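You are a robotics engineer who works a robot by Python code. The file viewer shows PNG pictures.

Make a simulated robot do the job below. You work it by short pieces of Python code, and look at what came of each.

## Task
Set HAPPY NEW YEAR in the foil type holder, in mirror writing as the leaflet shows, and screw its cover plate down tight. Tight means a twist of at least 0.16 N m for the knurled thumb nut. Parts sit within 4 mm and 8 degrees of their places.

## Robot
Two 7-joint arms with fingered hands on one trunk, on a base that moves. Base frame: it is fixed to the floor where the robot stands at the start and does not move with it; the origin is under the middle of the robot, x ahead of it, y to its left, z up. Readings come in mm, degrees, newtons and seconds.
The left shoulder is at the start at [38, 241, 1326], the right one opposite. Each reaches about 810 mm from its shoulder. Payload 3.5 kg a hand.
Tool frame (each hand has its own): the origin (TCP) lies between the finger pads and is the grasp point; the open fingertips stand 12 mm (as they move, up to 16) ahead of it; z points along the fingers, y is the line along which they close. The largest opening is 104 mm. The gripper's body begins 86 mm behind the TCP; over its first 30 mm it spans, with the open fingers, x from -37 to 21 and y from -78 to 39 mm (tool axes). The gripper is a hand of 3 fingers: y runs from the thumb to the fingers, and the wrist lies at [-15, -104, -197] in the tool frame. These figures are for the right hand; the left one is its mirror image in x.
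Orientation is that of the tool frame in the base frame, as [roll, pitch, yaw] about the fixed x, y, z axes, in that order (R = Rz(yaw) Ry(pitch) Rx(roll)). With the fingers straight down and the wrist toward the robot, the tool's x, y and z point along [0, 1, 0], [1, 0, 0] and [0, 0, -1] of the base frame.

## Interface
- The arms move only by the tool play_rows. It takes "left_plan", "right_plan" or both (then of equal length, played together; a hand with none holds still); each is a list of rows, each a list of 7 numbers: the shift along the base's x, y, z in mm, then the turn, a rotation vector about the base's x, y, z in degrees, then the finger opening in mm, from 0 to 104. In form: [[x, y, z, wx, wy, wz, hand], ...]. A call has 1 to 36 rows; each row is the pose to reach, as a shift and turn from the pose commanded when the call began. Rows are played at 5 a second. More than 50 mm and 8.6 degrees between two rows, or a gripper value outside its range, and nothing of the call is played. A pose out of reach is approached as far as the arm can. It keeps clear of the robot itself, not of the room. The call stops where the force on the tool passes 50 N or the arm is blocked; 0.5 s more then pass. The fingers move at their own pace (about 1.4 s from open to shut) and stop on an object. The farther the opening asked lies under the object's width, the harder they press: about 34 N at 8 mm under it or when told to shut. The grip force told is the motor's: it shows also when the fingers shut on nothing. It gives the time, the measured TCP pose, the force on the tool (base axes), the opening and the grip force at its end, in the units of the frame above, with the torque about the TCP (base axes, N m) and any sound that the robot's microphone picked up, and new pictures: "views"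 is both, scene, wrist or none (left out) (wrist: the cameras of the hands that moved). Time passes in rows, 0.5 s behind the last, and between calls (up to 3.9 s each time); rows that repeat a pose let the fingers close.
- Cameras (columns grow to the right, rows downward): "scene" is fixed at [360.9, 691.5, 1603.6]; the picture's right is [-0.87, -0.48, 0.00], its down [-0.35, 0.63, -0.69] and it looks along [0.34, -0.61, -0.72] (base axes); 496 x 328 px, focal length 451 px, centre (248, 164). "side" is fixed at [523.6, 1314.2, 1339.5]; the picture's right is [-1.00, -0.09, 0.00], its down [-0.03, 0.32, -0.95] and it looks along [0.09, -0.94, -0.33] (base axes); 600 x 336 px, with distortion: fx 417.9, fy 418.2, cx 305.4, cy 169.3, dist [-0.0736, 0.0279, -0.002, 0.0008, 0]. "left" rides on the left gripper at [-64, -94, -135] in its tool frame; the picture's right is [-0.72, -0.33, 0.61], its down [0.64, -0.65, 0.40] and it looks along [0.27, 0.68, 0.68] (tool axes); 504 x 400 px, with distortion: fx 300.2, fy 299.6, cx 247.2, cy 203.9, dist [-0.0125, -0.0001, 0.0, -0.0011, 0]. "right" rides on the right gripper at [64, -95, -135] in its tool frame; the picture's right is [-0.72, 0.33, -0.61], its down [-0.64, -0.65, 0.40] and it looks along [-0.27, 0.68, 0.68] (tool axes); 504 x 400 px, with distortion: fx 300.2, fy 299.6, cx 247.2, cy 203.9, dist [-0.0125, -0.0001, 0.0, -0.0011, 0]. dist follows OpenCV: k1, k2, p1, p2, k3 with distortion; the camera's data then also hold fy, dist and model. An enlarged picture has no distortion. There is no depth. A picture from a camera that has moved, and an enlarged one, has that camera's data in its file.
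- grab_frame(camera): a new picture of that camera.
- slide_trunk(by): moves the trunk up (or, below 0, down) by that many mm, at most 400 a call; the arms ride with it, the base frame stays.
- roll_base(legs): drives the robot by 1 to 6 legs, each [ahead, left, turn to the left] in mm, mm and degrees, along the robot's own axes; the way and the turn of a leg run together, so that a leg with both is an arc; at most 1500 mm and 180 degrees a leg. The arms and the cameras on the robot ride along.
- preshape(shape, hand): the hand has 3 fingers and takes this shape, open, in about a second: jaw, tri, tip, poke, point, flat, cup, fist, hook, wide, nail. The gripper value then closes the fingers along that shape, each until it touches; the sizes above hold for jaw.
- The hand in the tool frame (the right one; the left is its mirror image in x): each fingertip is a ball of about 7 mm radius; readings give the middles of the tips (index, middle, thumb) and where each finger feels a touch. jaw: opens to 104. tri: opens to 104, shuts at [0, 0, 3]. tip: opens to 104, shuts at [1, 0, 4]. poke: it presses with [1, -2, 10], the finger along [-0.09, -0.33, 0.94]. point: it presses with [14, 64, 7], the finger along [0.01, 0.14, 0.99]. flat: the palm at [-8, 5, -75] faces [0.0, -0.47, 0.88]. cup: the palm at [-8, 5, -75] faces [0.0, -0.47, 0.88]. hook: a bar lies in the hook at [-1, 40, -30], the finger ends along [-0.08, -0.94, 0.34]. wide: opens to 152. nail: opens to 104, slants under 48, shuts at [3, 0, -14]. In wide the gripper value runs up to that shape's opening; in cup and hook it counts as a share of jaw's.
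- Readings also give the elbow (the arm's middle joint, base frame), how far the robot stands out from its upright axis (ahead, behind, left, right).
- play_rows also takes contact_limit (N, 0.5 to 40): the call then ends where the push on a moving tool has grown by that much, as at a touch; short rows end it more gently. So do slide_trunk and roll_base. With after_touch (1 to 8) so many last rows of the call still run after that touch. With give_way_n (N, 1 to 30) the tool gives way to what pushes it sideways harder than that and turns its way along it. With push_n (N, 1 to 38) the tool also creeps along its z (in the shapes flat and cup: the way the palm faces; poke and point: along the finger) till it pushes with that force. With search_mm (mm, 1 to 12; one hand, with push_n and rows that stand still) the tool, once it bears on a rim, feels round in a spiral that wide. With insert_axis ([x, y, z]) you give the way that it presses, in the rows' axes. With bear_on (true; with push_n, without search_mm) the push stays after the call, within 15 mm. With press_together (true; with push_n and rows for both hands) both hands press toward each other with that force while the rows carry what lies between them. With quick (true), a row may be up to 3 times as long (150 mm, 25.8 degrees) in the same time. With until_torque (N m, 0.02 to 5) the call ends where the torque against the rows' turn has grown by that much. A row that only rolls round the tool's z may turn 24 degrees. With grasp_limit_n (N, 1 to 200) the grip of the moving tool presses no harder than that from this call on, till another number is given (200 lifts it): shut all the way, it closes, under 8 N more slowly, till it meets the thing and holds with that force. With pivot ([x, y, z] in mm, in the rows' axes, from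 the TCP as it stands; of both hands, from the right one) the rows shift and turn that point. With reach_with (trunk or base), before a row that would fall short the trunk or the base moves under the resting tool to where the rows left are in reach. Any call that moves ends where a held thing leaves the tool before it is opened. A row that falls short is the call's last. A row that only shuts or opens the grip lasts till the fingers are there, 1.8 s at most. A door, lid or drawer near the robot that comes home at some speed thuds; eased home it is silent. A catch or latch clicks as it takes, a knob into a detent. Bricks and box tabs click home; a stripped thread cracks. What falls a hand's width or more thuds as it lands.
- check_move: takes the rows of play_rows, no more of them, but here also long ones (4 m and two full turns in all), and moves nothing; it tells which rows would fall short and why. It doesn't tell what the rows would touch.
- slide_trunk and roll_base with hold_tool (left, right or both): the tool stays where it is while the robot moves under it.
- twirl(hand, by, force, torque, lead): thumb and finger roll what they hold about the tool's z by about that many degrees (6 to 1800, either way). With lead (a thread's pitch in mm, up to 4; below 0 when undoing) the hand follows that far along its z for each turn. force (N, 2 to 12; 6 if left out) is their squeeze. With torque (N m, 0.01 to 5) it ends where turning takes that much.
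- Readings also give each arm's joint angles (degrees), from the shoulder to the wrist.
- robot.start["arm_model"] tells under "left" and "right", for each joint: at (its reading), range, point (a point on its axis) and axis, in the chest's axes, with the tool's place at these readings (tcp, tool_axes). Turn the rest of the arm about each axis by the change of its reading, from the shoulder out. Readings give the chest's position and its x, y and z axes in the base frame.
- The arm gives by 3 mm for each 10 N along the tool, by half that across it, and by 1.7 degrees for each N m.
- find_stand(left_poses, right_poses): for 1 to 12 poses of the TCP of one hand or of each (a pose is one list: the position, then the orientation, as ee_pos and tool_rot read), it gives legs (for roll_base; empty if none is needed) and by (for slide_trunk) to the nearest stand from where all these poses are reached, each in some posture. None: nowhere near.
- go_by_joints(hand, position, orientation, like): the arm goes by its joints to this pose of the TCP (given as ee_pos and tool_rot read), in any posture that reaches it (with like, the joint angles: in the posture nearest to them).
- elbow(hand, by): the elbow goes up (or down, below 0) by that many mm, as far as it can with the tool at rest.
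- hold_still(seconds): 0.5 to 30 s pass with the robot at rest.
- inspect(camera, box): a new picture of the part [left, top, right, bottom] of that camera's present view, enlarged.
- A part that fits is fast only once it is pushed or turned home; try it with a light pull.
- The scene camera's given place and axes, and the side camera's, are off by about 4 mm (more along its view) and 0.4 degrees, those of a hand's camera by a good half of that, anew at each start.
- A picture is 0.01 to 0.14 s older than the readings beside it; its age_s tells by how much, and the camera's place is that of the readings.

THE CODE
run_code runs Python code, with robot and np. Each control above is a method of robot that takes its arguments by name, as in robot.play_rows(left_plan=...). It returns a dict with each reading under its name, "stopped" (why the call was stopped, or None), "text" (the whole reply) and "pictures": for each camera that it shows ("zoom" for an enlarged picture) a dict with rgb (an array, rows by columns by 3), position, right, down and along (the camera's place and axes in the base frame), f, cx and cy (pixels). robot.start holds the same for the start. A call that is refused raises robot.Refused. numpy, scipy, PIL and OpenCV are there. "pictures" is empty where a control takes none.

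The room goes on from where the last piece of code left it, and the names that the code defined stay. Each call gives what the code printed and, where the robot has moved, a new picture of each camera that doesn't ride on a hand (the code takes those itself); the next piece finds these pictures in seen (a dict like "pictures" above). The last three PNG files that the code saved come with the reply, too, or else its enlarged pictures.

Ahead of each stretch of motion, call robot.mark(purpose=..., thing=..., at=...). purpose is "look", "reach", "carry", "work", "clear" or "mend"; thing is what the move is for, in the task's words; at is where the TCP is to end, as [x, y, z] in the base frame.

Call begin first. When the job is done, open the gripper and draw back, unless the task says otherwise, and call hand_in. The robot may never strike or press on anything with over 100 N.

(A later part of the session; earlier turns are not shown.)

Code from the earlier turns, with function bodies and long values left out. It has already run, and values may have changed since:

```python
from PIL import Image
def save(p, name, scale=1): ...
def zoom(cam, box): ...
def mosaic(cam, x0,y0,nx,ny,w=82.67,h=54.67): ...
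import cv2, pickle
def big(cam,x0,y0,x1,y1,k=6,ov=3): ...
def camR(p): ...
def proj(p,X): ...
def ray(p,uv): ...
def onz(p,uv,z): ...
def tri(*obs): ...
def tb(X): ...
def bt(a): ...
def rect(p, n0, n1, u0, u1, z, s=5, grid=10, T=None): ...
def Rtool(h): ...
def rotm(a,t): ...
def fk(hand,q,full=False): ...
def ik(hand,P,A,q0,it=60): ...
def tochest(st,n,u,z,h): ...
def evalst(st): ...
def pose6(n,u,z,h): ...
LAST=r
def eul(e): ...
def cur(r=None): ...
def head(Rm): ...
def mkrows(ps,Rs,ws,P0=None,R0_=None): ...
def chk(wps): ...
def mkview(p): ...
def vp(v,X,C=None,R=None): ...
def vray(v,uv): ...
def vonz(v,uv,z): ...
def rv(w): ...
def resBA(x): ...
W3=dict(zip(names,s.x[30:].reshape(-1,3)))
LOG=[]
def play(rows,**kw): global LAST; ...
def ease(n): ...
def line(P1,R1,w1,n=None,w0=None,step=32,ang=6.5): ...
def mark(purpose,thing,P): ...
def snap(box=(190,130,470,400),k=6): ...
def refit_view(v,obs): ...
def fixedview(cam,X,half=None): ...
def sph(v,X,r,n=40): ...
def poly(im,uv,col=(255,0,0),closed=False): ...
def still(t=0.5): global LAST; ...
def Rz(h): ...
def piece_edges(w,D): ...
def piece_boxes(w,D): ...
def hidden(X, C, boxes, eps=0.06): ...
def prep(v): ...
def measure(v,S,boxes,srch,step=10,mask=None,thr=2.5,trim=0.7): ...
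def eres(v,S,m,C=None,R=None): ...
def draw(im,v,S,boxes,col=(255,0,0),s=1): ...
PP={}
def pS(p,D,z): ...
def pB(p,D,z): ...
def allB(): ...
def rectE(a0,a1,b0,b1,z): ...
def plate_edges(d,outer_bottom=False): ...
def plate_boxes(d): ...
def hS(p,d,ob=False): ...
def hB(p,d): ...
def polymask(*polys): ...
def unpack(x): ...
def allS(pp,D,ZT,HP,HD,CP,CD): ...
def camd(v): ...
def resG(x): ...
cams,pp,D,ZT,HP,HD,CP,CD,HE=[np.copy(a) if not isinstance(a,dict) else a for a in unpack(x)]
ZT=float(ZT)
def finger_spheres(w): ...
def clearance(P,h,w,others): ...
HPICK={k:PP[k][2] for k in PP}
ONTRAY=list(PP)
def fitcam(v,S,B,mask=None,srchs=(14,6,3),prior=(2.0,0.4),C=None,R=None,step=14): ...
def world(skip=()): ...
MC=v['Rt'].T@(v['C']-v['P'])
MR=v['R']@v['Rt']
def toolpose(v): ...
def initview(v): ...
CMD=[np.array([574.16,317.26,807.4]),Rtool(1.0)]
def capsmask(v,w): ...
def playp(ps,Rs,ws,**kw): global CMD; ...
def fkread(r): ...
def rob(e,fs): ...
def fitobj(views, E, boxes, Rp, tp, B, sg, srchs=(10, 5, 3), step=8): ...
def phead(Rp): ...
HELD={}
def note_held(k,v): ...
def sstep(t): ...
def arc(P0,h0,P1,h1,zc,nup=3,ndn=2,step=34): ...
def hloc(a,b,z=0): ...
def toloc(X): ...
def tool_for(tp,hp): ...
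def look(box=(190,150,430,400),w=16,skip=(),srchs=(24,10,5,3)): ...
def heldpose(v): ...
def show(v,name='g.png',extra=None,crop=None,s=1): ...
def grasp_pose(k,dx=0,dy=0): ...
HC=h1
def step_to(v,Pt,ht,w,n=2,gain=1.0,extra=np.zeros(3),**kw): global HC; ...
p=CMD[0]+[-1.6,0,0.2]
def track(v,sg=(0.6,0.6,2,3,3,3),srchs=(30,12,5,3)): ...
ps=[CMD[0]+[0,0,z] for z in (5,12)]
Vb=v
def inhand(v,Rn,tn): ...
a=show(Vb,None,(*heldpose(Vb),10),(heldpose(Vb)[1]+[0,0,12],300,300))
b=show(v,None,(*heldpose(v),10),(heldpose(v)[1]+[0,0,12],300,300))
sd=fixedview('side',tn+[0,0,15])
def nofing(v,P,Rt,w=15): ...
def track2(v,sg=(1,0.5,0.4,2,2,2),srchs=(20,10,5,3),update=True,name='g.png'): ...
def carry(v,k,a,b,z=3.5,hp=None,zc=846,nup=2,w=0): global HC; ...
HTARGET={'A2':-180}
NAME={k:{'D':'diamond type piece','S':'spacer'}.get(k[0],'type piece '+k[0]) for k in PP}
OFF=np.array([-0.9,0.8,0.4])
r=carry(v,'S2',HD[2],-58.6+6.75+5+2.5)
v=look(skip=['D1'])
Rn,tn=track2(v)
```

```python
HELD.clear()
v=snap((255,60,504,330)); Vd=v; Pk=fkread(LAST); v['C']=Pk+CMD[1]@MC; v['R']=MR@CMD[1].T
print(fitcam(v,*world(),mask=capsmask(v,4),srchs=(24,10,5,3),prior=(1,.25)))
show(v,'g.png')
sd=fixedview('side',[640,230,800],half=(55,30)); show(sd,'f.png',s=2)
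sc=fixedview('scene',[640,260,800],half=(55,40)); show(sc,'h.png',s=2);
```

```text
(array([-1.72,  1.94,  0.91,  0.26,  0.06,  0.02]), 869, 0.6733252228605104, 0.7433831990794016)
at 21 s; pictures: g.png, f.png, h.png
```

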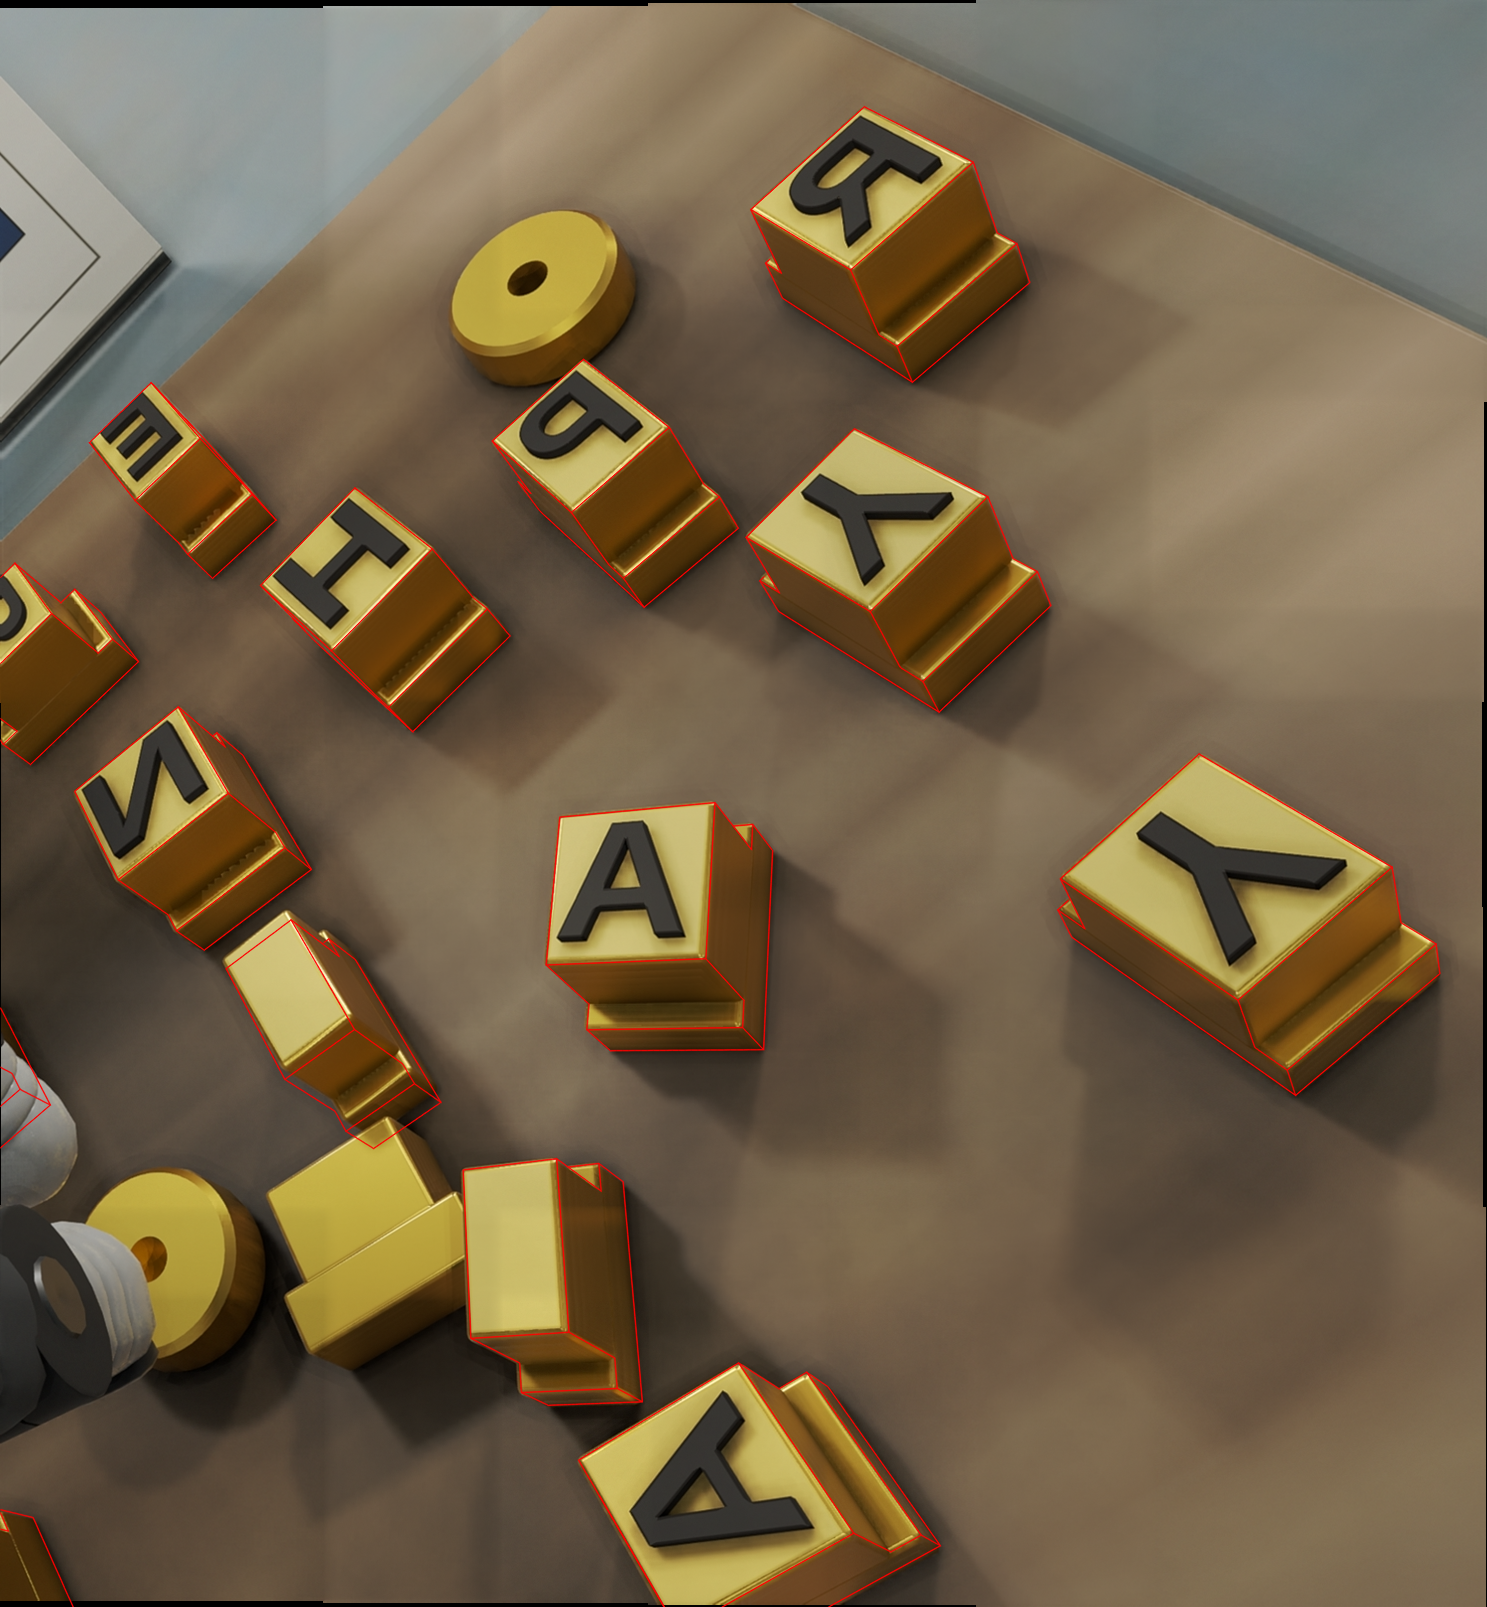

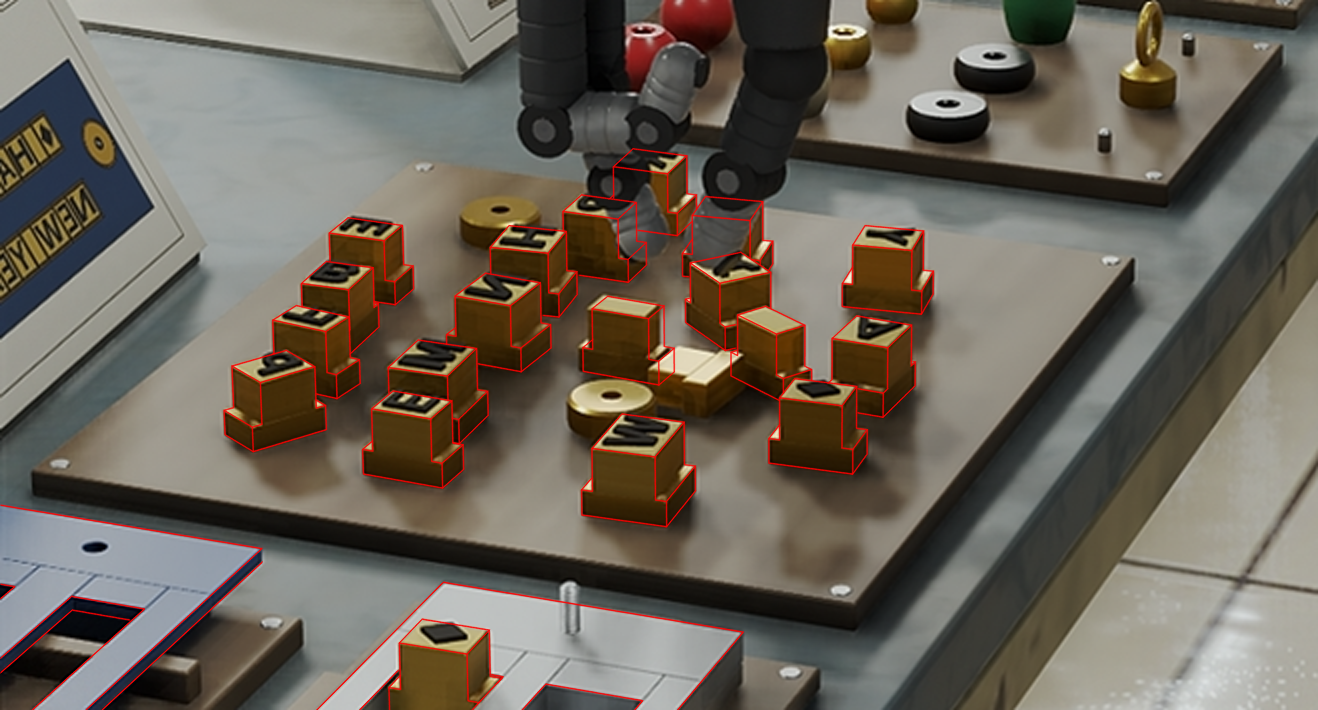

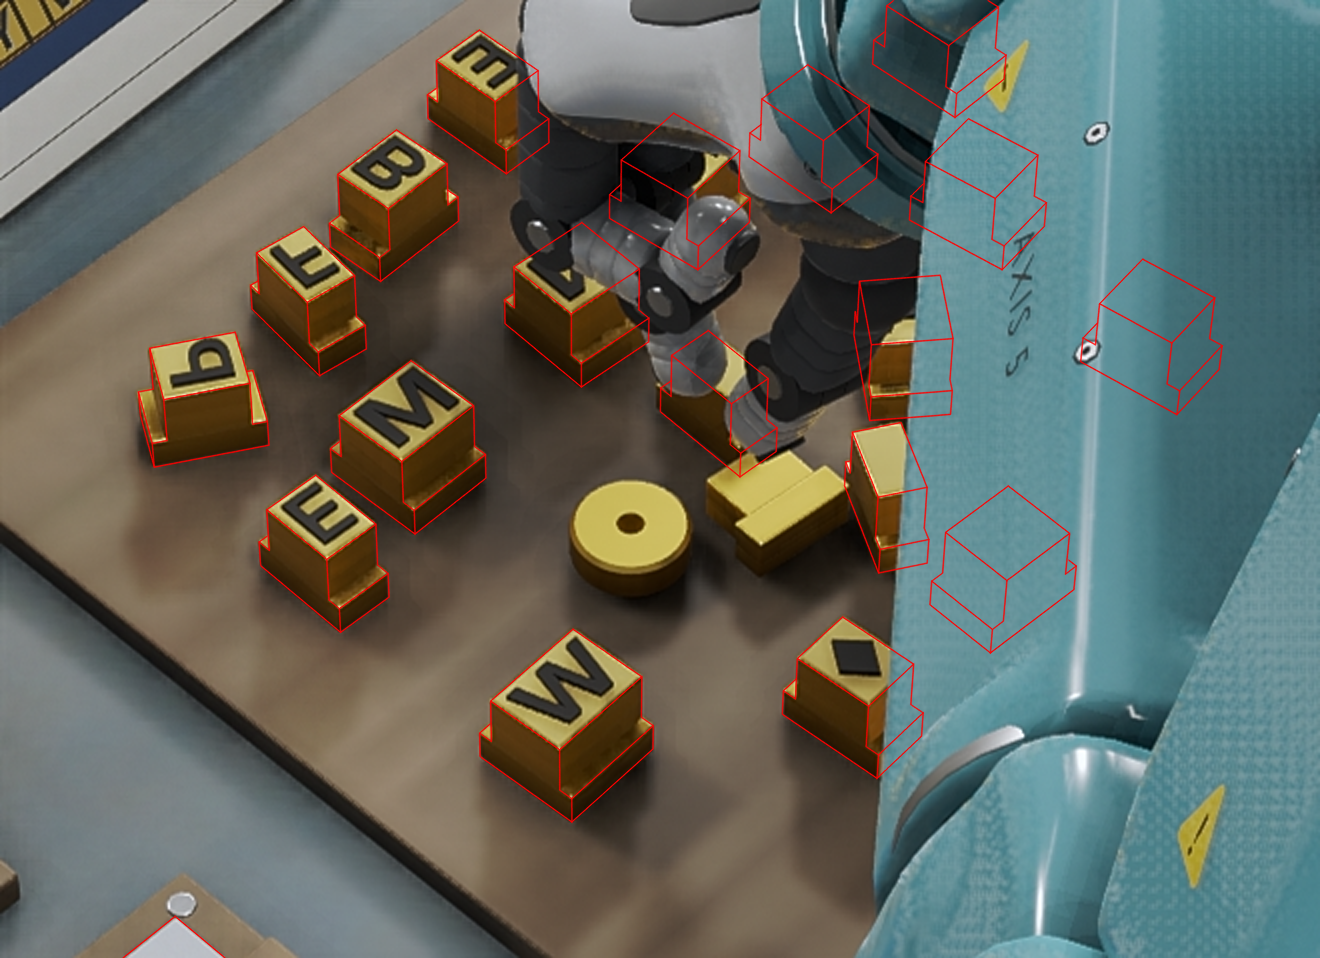

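```python
v=Vd; sdv=sd; scv=sc
def refit_piece(k,views,srchs=(20,8,4,3)):
    p=PP[k]; S,B=world([k]); B=B+XB
    Rn,tn,d,st=fitobj(views,piece_edges(p[3],D),piece_boxes(p[3],D),Rz(p[2]),np.array([p[0],p[1],ZT]),B,(3,3,.02,.05,.05,5),srchs=srchs)
    PP[k]=np.array([tn[0],tn[1],p[2]+d[5],p[3]]); print(k,d,st,PP[k])
    if k in HPICK: HPICK[k]+=d[5]
a=vonz(v,(287,1300),ZT+10); b=vonz(v,(310,1355),ZT+10); c=vonz(v,(267,1193),ZT+10); d_=vonz(v,(388,1118),ZT+10); print(a,b,c,d_)
ea=(c-d_)/np.linalg.norm(c-d_); ez=np.array([ea[1],-ea[0],0]); eb=np.cross(ez,ea); print(ea,ez,eb)
RF=np.c_[ea,eb,ez]; TF=(c+d_)/2-ez*D[2]; TF[2]=ZT+5
XB=[]
S,B=world()
RF,TF,d,st=fitobj([(v,None,1),(scv,None,0.4)],piece_edges(10,D),piece_boxes(10,D),RF,TF,B,(2,2,.05,.1,.1,3),srchs=(8,4,3)); print(d,st,RF,TF)
XB=[(RF,TF,lo,hi) for lo,hi in piece_boxes(10,D)]
for k in ['S1','S3','N','A1']: refit_piece(k,[(v,capsmask(v,4),1)])
print('nut1',vonz(v,(150,1256),798.45),vonz(scv,(315,261.5),798.45),'nut2',vonz(v,(527.5,278),798.45))
def topmap(extra=(),n0=550,n1=760,u0=100,u1=340,s=5):
    im=np.full((int((n1-n0)*s),int((u1-u0)*s),3),255,np.uint8)
    px=lambda X:np.c_[(u1-X[:,1])*s,(n1-X[:,0])*s]
    for k in ONTRAY:
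        for A,B_ in pS(PP[k],D,ZT): poly(im,px(np.array([A,B_])),(0,0,0))
        q=px(PP[k][None,:2])[0]; cv2.putText(im,k,(int(q[0])-12,int(q[1])+5),0,0.6,(0,0,200),2)
    if RF is not None:
        for A,B_ in piece_edges(10,D)@RF.T+TF: poly(im,px(np.array([A,B_])),(200,0,0))
    for c in NUTS.values(): q=px(c[None,:2])[0]; cv2.circle(im,(int(q[0]),int(q[1])),12*s,(0,120,0),1,cv2.LINE_AA)
    for c,r_ in extra: q=px(c[None,:2])[0]; cv2.circle(im,(int(q[0]),int(q[1])),int(r_*s),(255,0,255),1,cv2.LINE_AA)
    return im
NUTS={'nut1':W3['nut1'].copy(),'nut2':W3['nut2'].copy()}
Image.fromarray(topmap()).save('f.png')
show(v,'g.png',(RF,TF,10),(TF+[10,-5,0],450,400));
```

```text
[624.02 248.16 799.51] [617.09 248.93 799.51] [636.43 243.86 799.51] [634.49 226.68 799.51]
[0.11 0.99 0.  ] [ 0.99 -0.11  0.  ] [-0.  0.  1.]
[ 0.05 -0.27 -0.01 -0.03  0.05  1.41] [(99, 0.43), (30, 0.33)] [[ 0.09  0.    1.  ]
 [ 1.    0.   -0.09]
 [-0.    1.   -0.  ]] [616.15 236.97 794.51]
S1 [ 1.48 -0.47 -0.    0.01  0.    1.4 ] [(107, 0.56)] [650.99 226.25  -1.99  10.  ]
S3 [-0.16  0.12  0.   -0.01 -0.01  0.04] [(128, 0.52)] [608.79 221.28 -30.81  10.  ]
N [-0.01 -0.02 -0.    0.01  0.    0.72] [(127, 0.35)] [688.77 227.43  -2.86  18.5 ]
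A1 [-0.04 -0.01 -0.   -0.03  0.04 -0.02] [(157, 0.56)] [633.39 189.23 -39.78  16.5 ]
nut1 [640.08 261.32 798.45] [640.1  262.01 798.45] nut2 [723.81 145.88 798.45]
at 21 s; pictures: f.png, g.png
```

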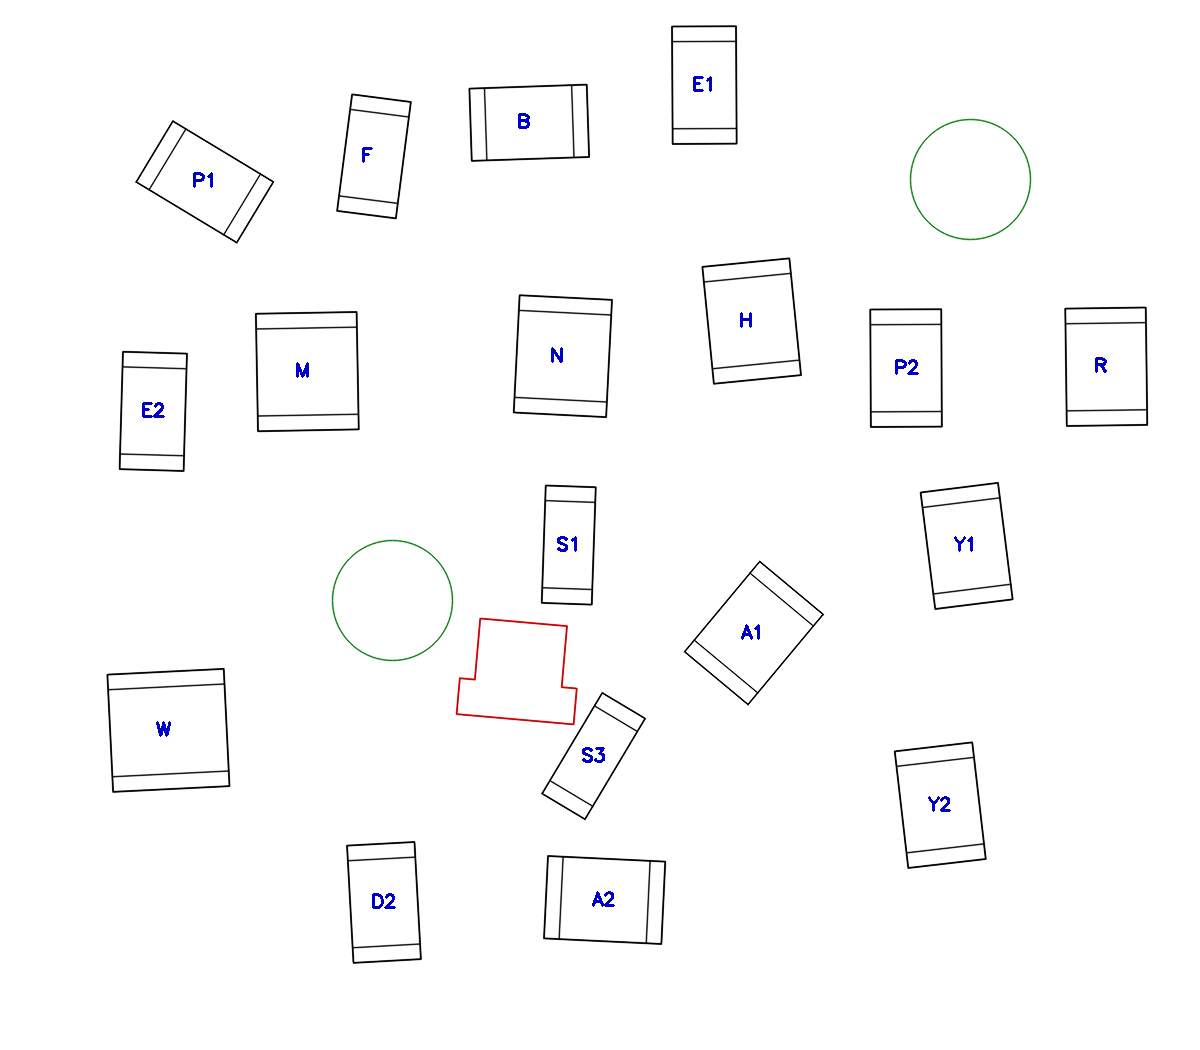

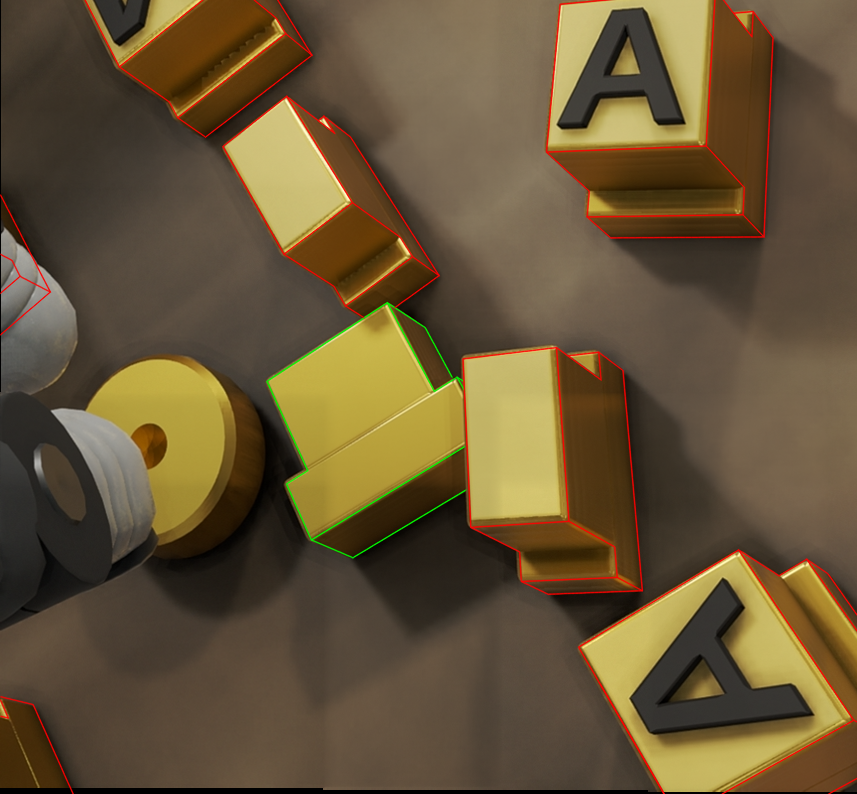

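```python
def finger_model(w):
    g=-1.0
    return [(np.array([-0.3,g+w/2+7.3,3.6]),7.3),(np.array([-0.3,g+w/2+9.3,-2]),7.2),(np.array([-0.3,g+w/2+13.5,-10]),7.5),(np.array([0,g-w/2-8,3.0]),8),(np.array([0,g-w/2-11.5,-3]),8),(np.array([0,g-w/2-16.5,-13]),9)]
def clear2(P,Rt,w,ks,extra=None):
    out={}
    objs={k:pB(PP[k],D,ZT) for k in ks}
    if XB: objs['fallen']=XB
    for k,bx in objs.items():
        for R_,t,lo,hi in bx:
            for j,(c,r_) in enumerate(finger_model(w)):
                o=(P+Rt@c-t)@R_; d=float(np.linalg.norm(o-np.clip(o,lo,hi))-r_)
                if d<5 and d<out.get(k,(99,))[0]: out[k]=(round(d,1),j)
    return out
GZ=18.0; GY=-1.3
p=PP['S3']
for dh,db,w in [(-18,0,24),(-14,2,24),(-12,3,24),(-10,3,23),(-8,3,23),(-4,2,22),(0,1,21),(0,0.5,17.5)]:
    h=p[2]+dh; P=np.array([p[0],p[1],ZT+GZ])+Rz(p[2])@[0,db,0]-Rtool(h)@[0,GY,0]
    print(dh,db,w,clear2(P,Rtool(h),w,ONTRAY))
for k,h in [('P2',0),('P2',-180),('S1',-2),('H',5.6),('A2',-92.7),('P1',-121)]:
    p=PP[k]; P=np.array([p[0],p[1],ZT+GZ])-Rtool(h)@[0,GY,0]
    print(k,h,[clear2(P,Rtool(h),w,[x for x in ONTRAY if x!=k]) for w in (22,25)])
for l in LOG: print(l['time'],l['left_joint angles'],l['left_elbow'])
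```

```text
-18 0 24 {'A1': (2.2, 1), 'S3': (2.1, 3), 'A2': (3.3, 3)}
-14 2 24 {'A1': (2.4, 1), 'S3': (2.6, 3), 'A2': (3.9, 3)}
-12 3 24 {'A1': (2.7, 1), 'S3': (2.8, 3), 'A2': (4.2, 3)}
-10 3 23 {'A1': (3.3, 2), 'S3': (2.3, 3), 'A2': (3.5, 3)}
-8 3 23 {'A1': (3.5, 1), 'S3': (2.3, 3), 'A2': (2.8, 3)}
-4 2 22 {'A1': (4.0, 2), 'S3': (1.9, 3), 'A2': (0.6, 3)}
0 1 21 {'A1': (4.6, 2), 'S3': (1.5, 3), 'A2': (-1.6, 4)}
0 0.5 17.5 {'S3': (-0.3, 3), 'A2': (-2.2, 4)}
P2 0 [{'Y1': (-1.3, 4)}, {'Y1': (-2.5, 4)}]
P2 -180 [{'Y1': (0.9, 1)}, {'Y1': (-0.4, 1)}]
S1 -2 [{'N': (1.2, 1), 'S3': (3.7, 4), 'fallen': (-3.0, 3)}, {'N': (-0.3, 1), 'S3': (2.5, 4), 'fallen': (-3.0, 3)}]
H 5.6 [{}, {}]
A2 -92.7 [{}, {}]
P1 -121 [{}, {'F': (4.8, 1)}]
4.9 [-35.7, 19.1, -0.6, 128.4, -4.2, -55.7, 32.5] [327.3, 378.5, 1087.3]
7.6 [-33.3, 15.9, -1.9, 118.6, -8.0, -48.4, 33.3] [323.3, 360.9, 1075.5]
9.1 [-33.2, 15.9, -1.9, 118.7, -8.0, -48.6, 33.2] [323.3, 360.3, 1074.5]
11.9 [-36.8, 34.4, 10.5, 112.1, 15.6, -40.4, 30.6] [381.7, 434.4, 1119.1]
15.1 [0.8, 12.5, -40.0, 103.8, -23.1, -73.8, 59.2] [447.9, 251.4, 1026.0]
16.0 [1.2, 12.2, -39.7, 100.2, -23.2, -70.8, 60.2] [449.7, 250.5, 1026.1]
17.3 [1.0, 12.3, -39.8, 100.4, -23.4, -70.9, 60.2] [445.2, 247.7, 1027.8]
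18.1 [1.0, 12.4, -39.4, 102.8, -22.7, -72.9, 58.9] [444.8, 248.7, 1025.5]
20.8 [-11.9, 33.3, -26.7, 120.2, -9.3, -68.1, 57.1] [453.0, 373.2, 1069.4]
at 21 s; pictures: none, as the robot has not moved
```

```python
_world0=world
def world(skip=()):
    S,B=_world0(skip)
    if XB and 'fallen' not in skip: S=np.vstack([S,piece_edges(10,D)@RF.T+TF]); B=B+XB
    return S,B
HC=head(CMD[1]); OFF=np.array([-1.5,1.5,0.8])
p=PP['S3']; h1=p[2]-10; G=np.array([p[0],p[1],ZT+GZ])+Rz(p[2])@[0,3,0]-Rtool(h1)@[0,GY,0]
mark('reach','spacer',G)
n=7; t=ease(n); P0=CMD[0].copy(); P1=G+[0,0,17]-OFF
r=playp([P0+(P1-P0)*np.array([min(1,a*1.15),min(1,a*1.15),a*a]) for a in t],[Rtool(HC+(h1-HC)*a) for a in t],[24]*n); HC=h1
v=look(box=(190,120,430,360),w=24); print(G)
show(v,crop=(G,500,450));
```

```text
t 22.7 stop None P [612.14 223.41 823.  ] h -41.10 tilt [0.14 0.01] F [-0.06 -0.53 -0.6 ] w 22.8 gf 0.0
look [-1.48  0.76 -0.15  0.29  0.06  0.19] (606, 0.5820726173802355, 0.7821782178217822) P [609.75 223.36 824.28] h -41.00 tilt [ 0.06 -0.29] P-CMD [-3.06  1.85  0.57] fk [611.12 223.66 824.24]
[611.31 223.01 807.51]
at 23 s; pictures: scene, side, g.png
```

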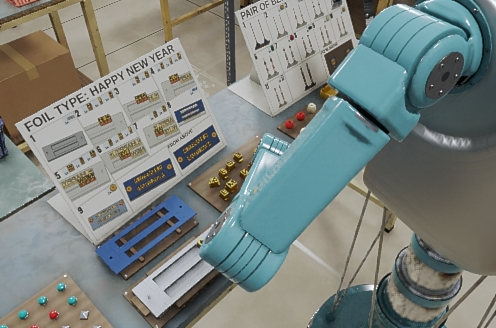

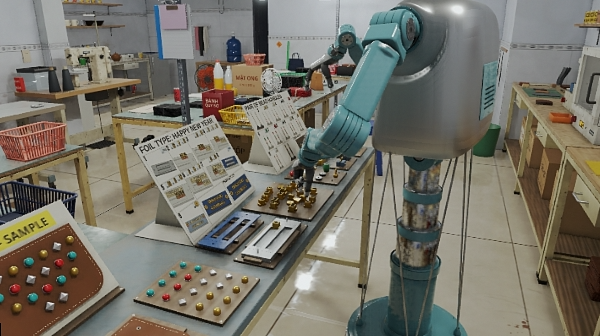

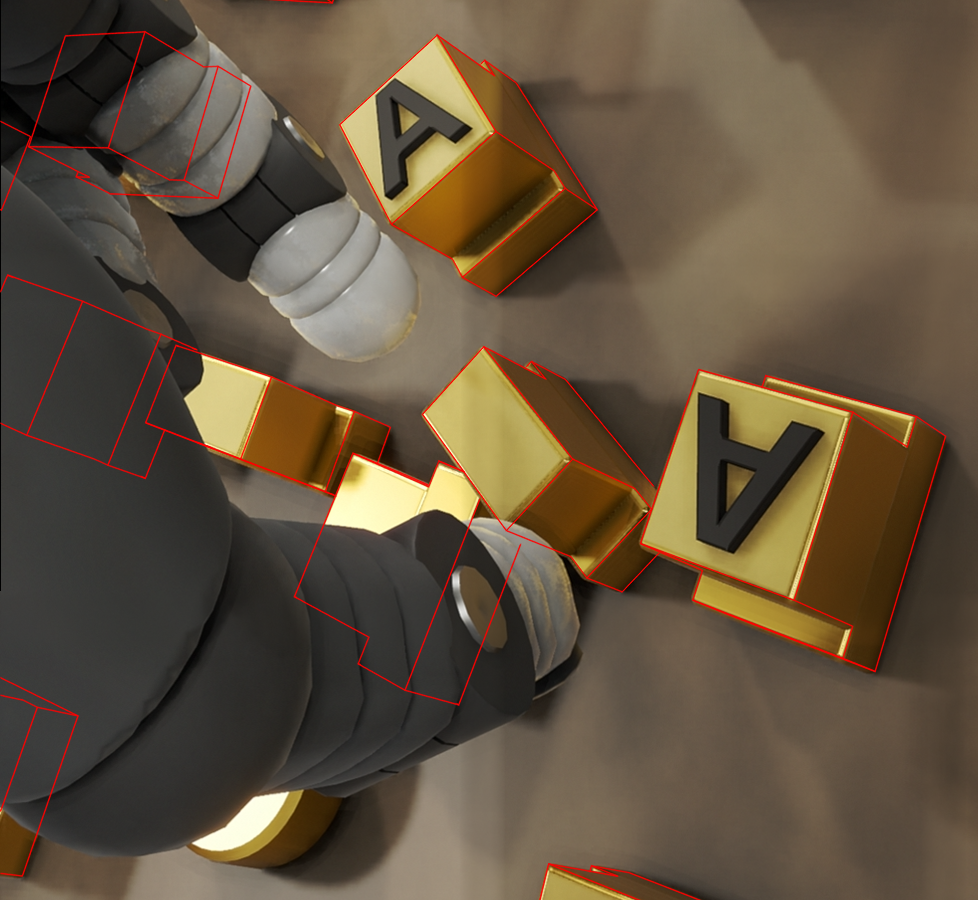

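```python
r=step_to(v,G,h1,24,n=3,extra=np.array([-0.8,0,0]),contact_limit=3)
v=look(box=(190,120,430,360),w=24); print(G)
a=show(v,None,crop=(G,400,350))
G2,h2=grasp_pose('S3'); G2=G2+Rz(h2)@[0,0.3,0]
P,Rt=toolpose(v); print(np.linalg.norm(P-G))
if r['stopped'] is None and np.linalg.norm(P-G)<2:
    r=step_to(v,G2,h2,20.5,n=3,contact_limit=3)
    v=look(box=(190,120,430,360),w=20,skip=['A2']); print(G2,h2)
b=show(v,None,crop=(G,400,350)); Image.fromarray(np.hstack([a,b])).save('g.png')
```

```text
t 23.8 stop None P [611.31 223.4  807.4 ] h -41.00 tilt [ 0.08 -0.07] F [0.21 0.37 0.2 ] w 22.8 gf 0.1
look [-0.54  1.41  0.92  0.33 -0.01  0.43] (591, 0.6155878289148999, 0.7698815566835872) P [610.03 223.6  808.79] h -41.06 tilt [-0.01 -0.33] P-CMD [-3.54  2.45  1.85] fk [610.68 223.82 807.82]
[611.31 223.01 807.51]
1.9089879121584283
t 24.8 stop None P [612.88 220.3  805.9 ] h -30.60 tilt [-0.05 -0.09] F [-0.48 -0.13  0.4 ] w 22.1 gf 0.2
look [-0.59  0.48  1.47  0.37 -0.08  0.07] (466, 0.529384255430847, 0.8197424892703863) P [610.65 221.12 807.03] h -30.45 tilt [-0.08 -0.37] P-CMD [-2.94  2.7   1.38] fk [611.43 221.63 805.79]
[610.06 220.87 807.51] -30.81295244264575
at 25 s; pictures: scene, side, g.png
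```

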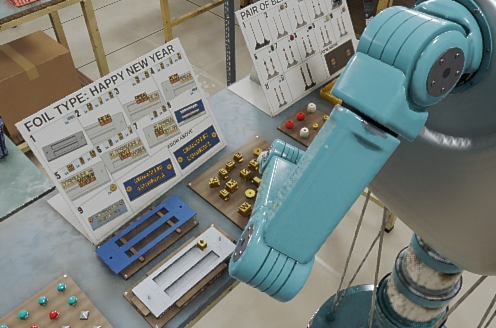

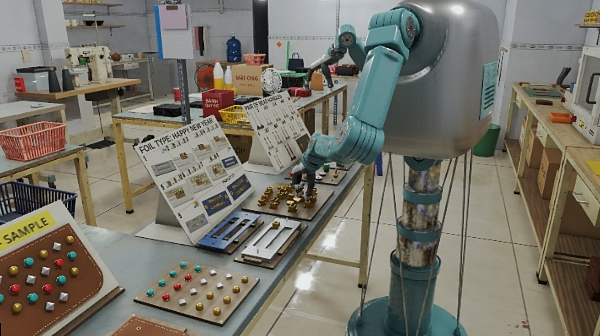

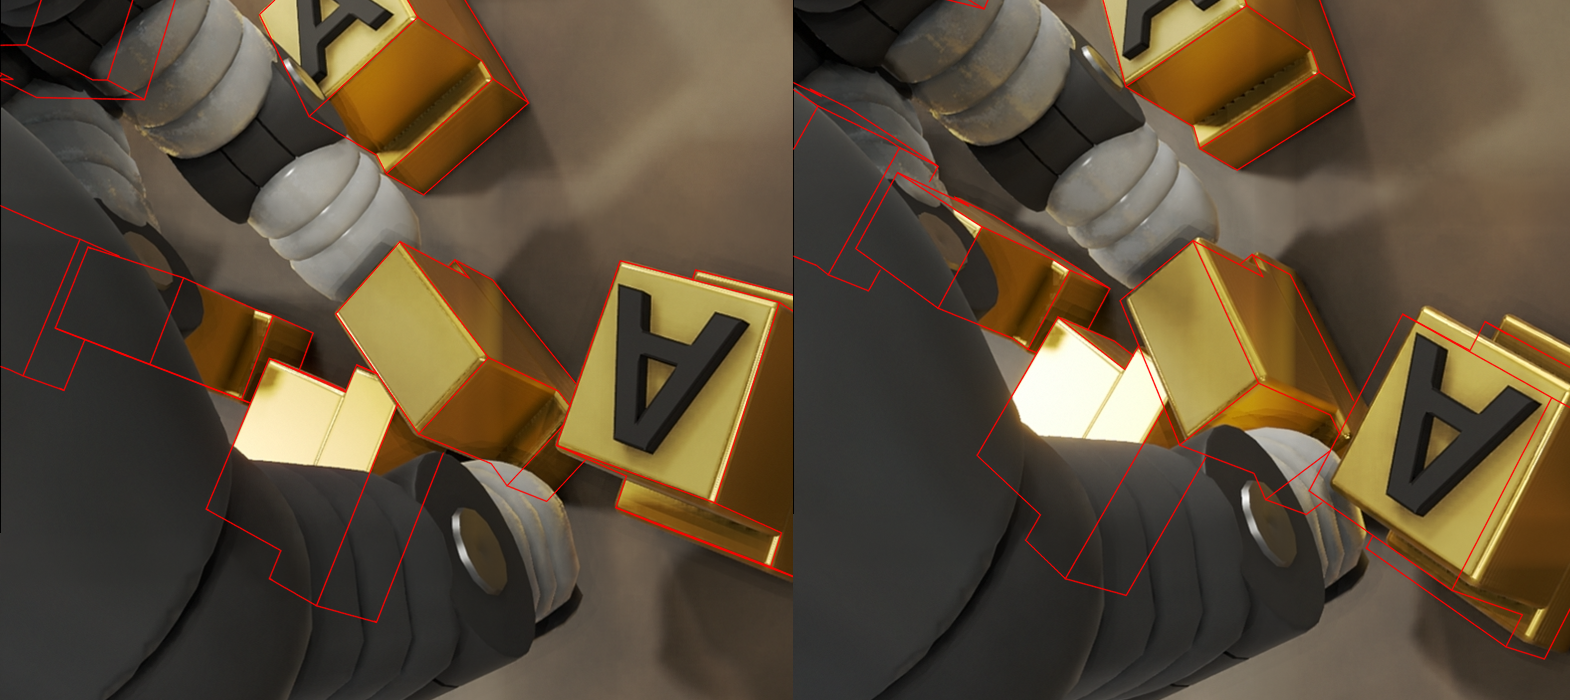

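```python
p=CMD[0]+[-0.4,0,0.6]
r=playp([p,p,p],[CMD[1]]*3,[20.5,0,0],grasp_limit_n=5)
print(r['left_fingertips'],r.get('left_touch'))
v=look(box=(190,120,430,360),w=16,skip=['S3','A2'])
Rn,tn=note_held('S3',v); ONTRAY.remove('S3')
a=show(v,None,(Rn,tn,10),(tn+[0,0,12],300,300))
mark('carry','spacer',hloc(HD[2],-46.5,11))
zs=np.cumsum([1.5,3,4,4,4,4,3,1.5])
r=playp([CMD[0]+[0,0,z] for z in zs],[CMD[1]]*len(zs),[0]*len(zs)); print(r['left_fingertips'],r.get('left_touch'))
v=look(box=(190,120,430,360),w=16,skip=['A2'])
b=show(v,None,(*heldpose(v),10),(heldpose(v)[1]+[0,0,12],300,300))
Image.fromarray(np.hstack([a,b])).resize((1600,800),Image.LANCZOS).save('f.png')
Rn,tn=track2(v)
```

```text
t 26.3 stop None P [612.44 220.39 806.4 ] h -30.70 tilt [ 0.09 -0.05] F [-0.03  0.51 -0.6 ] w 15.5 gf 4.9
[[-1.3, 14.2, 4.1], [10.0, -3.2, -53.0], [-0.1, -14.9, 2.8]] [[-0.8, 9.6, 3.6], None, [-0.3, -8.9, 2.9]]
look [-0.12  0.94  1.11  0.29 -0.03  0.18] (437, 0.508287644381247, 0.8398169336384439) P [610.32 221.21 806.89] h -30.56 tilt [-0.03 -0.29] P-CMD [-2.87  2.79  0.64] fk [610.48 221.32 805.88]
held S3 moved [-0.64 -0.61 -0.    0.26 -0.17  0.48] [(76, 0.46)] in tool [-1.45 -1.63 17.39] rot [ 0.11  0.58 -0.23]
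t 28.1 stop None P [612.17 220.62 830.9 ] h -30.60 tilt [ 0.04 -0.14] F [ 0.42 -0.4   0.2 ] w 16.1 gf 5.5
[[-1.3, 14.2, 4.1], [9.0, -3.1, -57.2], [-0.1, -14.9, 2.8]] [[-0.5, 8.7, 3.8], None, [0.2, -8.7, 3.1]]
look [-1.4   0.61  0.1   0.38 -0.03  0.2 ] (420, 0.470880098940576, 0.8857142857142857) P [609.88 220.62 831.19] h -30.58 tilt [-0.03 -0.38] P-CMD [-3.32  2.2  -0.06] fk [611.32 221.28 831.2 ]
track [-0.28  0.06  0.16  0.53 -1.37 -1.91] [(132, 0.26), (18, 0.26)] in tool [-1.37 -1.76 17.22] [-0.81  1.73  1.69] | local [  14.31 -277.42   12.85] h -32.63 tilt [-1.56 -0.68]
at 28 s; pictures: scene, side, f.png, g.png
```

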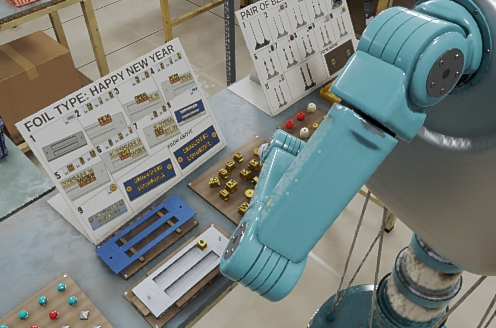

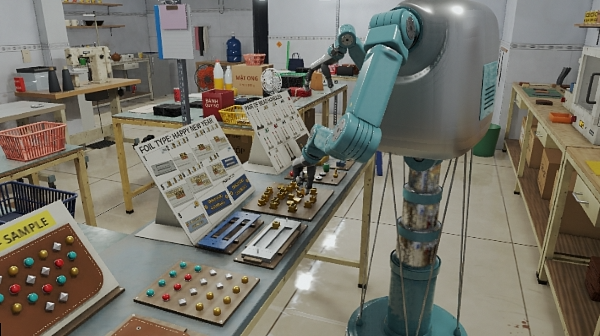

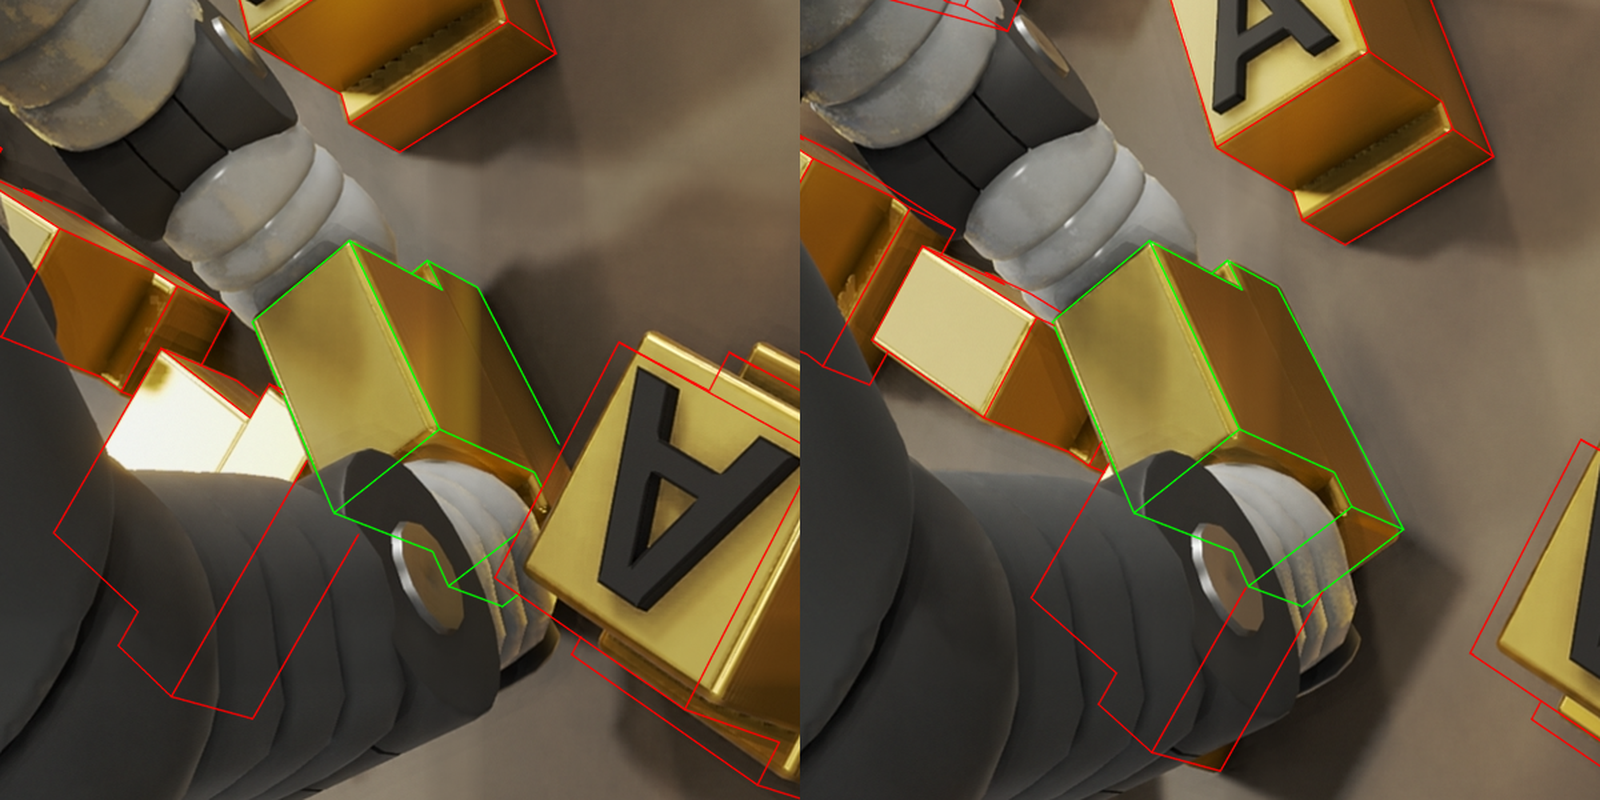

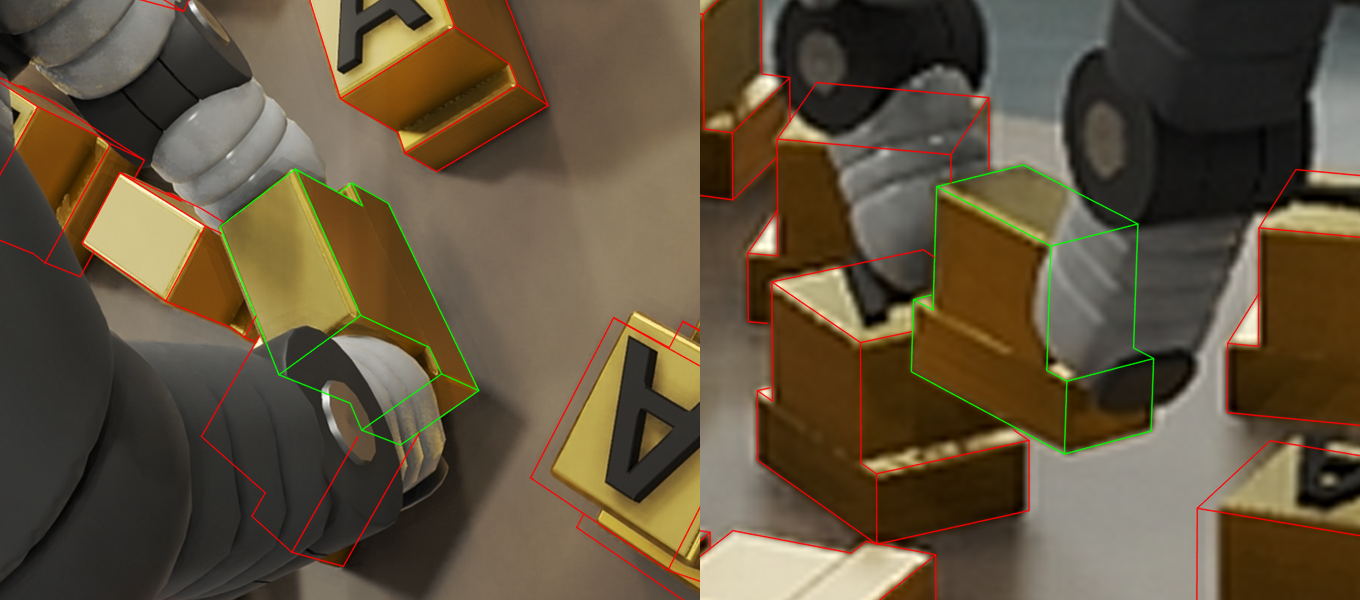

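```python
def prof(n,ramp=3):
    sp=np.ones(n)
    for i in range(min(ramp,n//2)): sp[i]=sp[n-1-i]=(i+0.7)/(ramp+0.7)
    return np.cumsum(sp)/sp.sum()
def slow(P1,h1,speed=6,wspeed=2.0,w=0,**kw):
    global HC
    P0=CMD[0].copy(); m=max(np.linalg.norm(P1-P0)/speed,abs(h1-HC)/wspeed); n=int(np.ceil(m+2.4)) if m>2 else 3
    t=prof(n); r=playp([P0+(P1-P0)*a for a in t],[Rtool(HC+(h1-HC)*a) for a in t],[w]*n,**kw); HC=h1
    print(n,r['left_fingertips'],r.get('left_touch')); return r
HC=head(CMD[1])
r=slow(np.array([611,278,834.5]),-20,speed=6)
v=look(box=(190,120,430,360),w=16,skip=['A2'])
show(v,'f.png',(*heldpose(v),10),(heldpose(v)[1]+[0,0,12],300,300))
Rn,tn=track2(v)
```

```text
t 31.2 stop None P [608.68 279.99 834.4 ] h -20.10 tilt [ 0.06 -0.13] F [0.09 0.44 0.7 ] w 16.0 gf 5.3
13 [[0.4, 13.4, 3.2], [9.0, -3.1, -57.2], [0.4, -15.3, 2.3]] [[0.0, 8.9, 3.6], None, [0.2, -9.0, 3.5]]
look [-2.71 -1.88 -0.1   0.11  0.32 -0.08] (625, 0.6214203203200936, 0.768) P [607.43 279.53 835.22] h -19.92 tilt [ 0.32 -0.11] P-CMD [-3.57  1.53  0.72] fk [609.43 281.52 834.75]
track [ 0.31 -0.01  0.4   0.42  2.    2.17] [(140, 0.34), (24, 0.21)] in tool [-1.31 -1.78 16.82] [ 1.25  1.44 -0.46] | local [  12.42 -218.76   17.26] h -19.80 tilt [ 0.37 -1.67]
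at 31 s; pictures: scene, side, f.png, g.png
```

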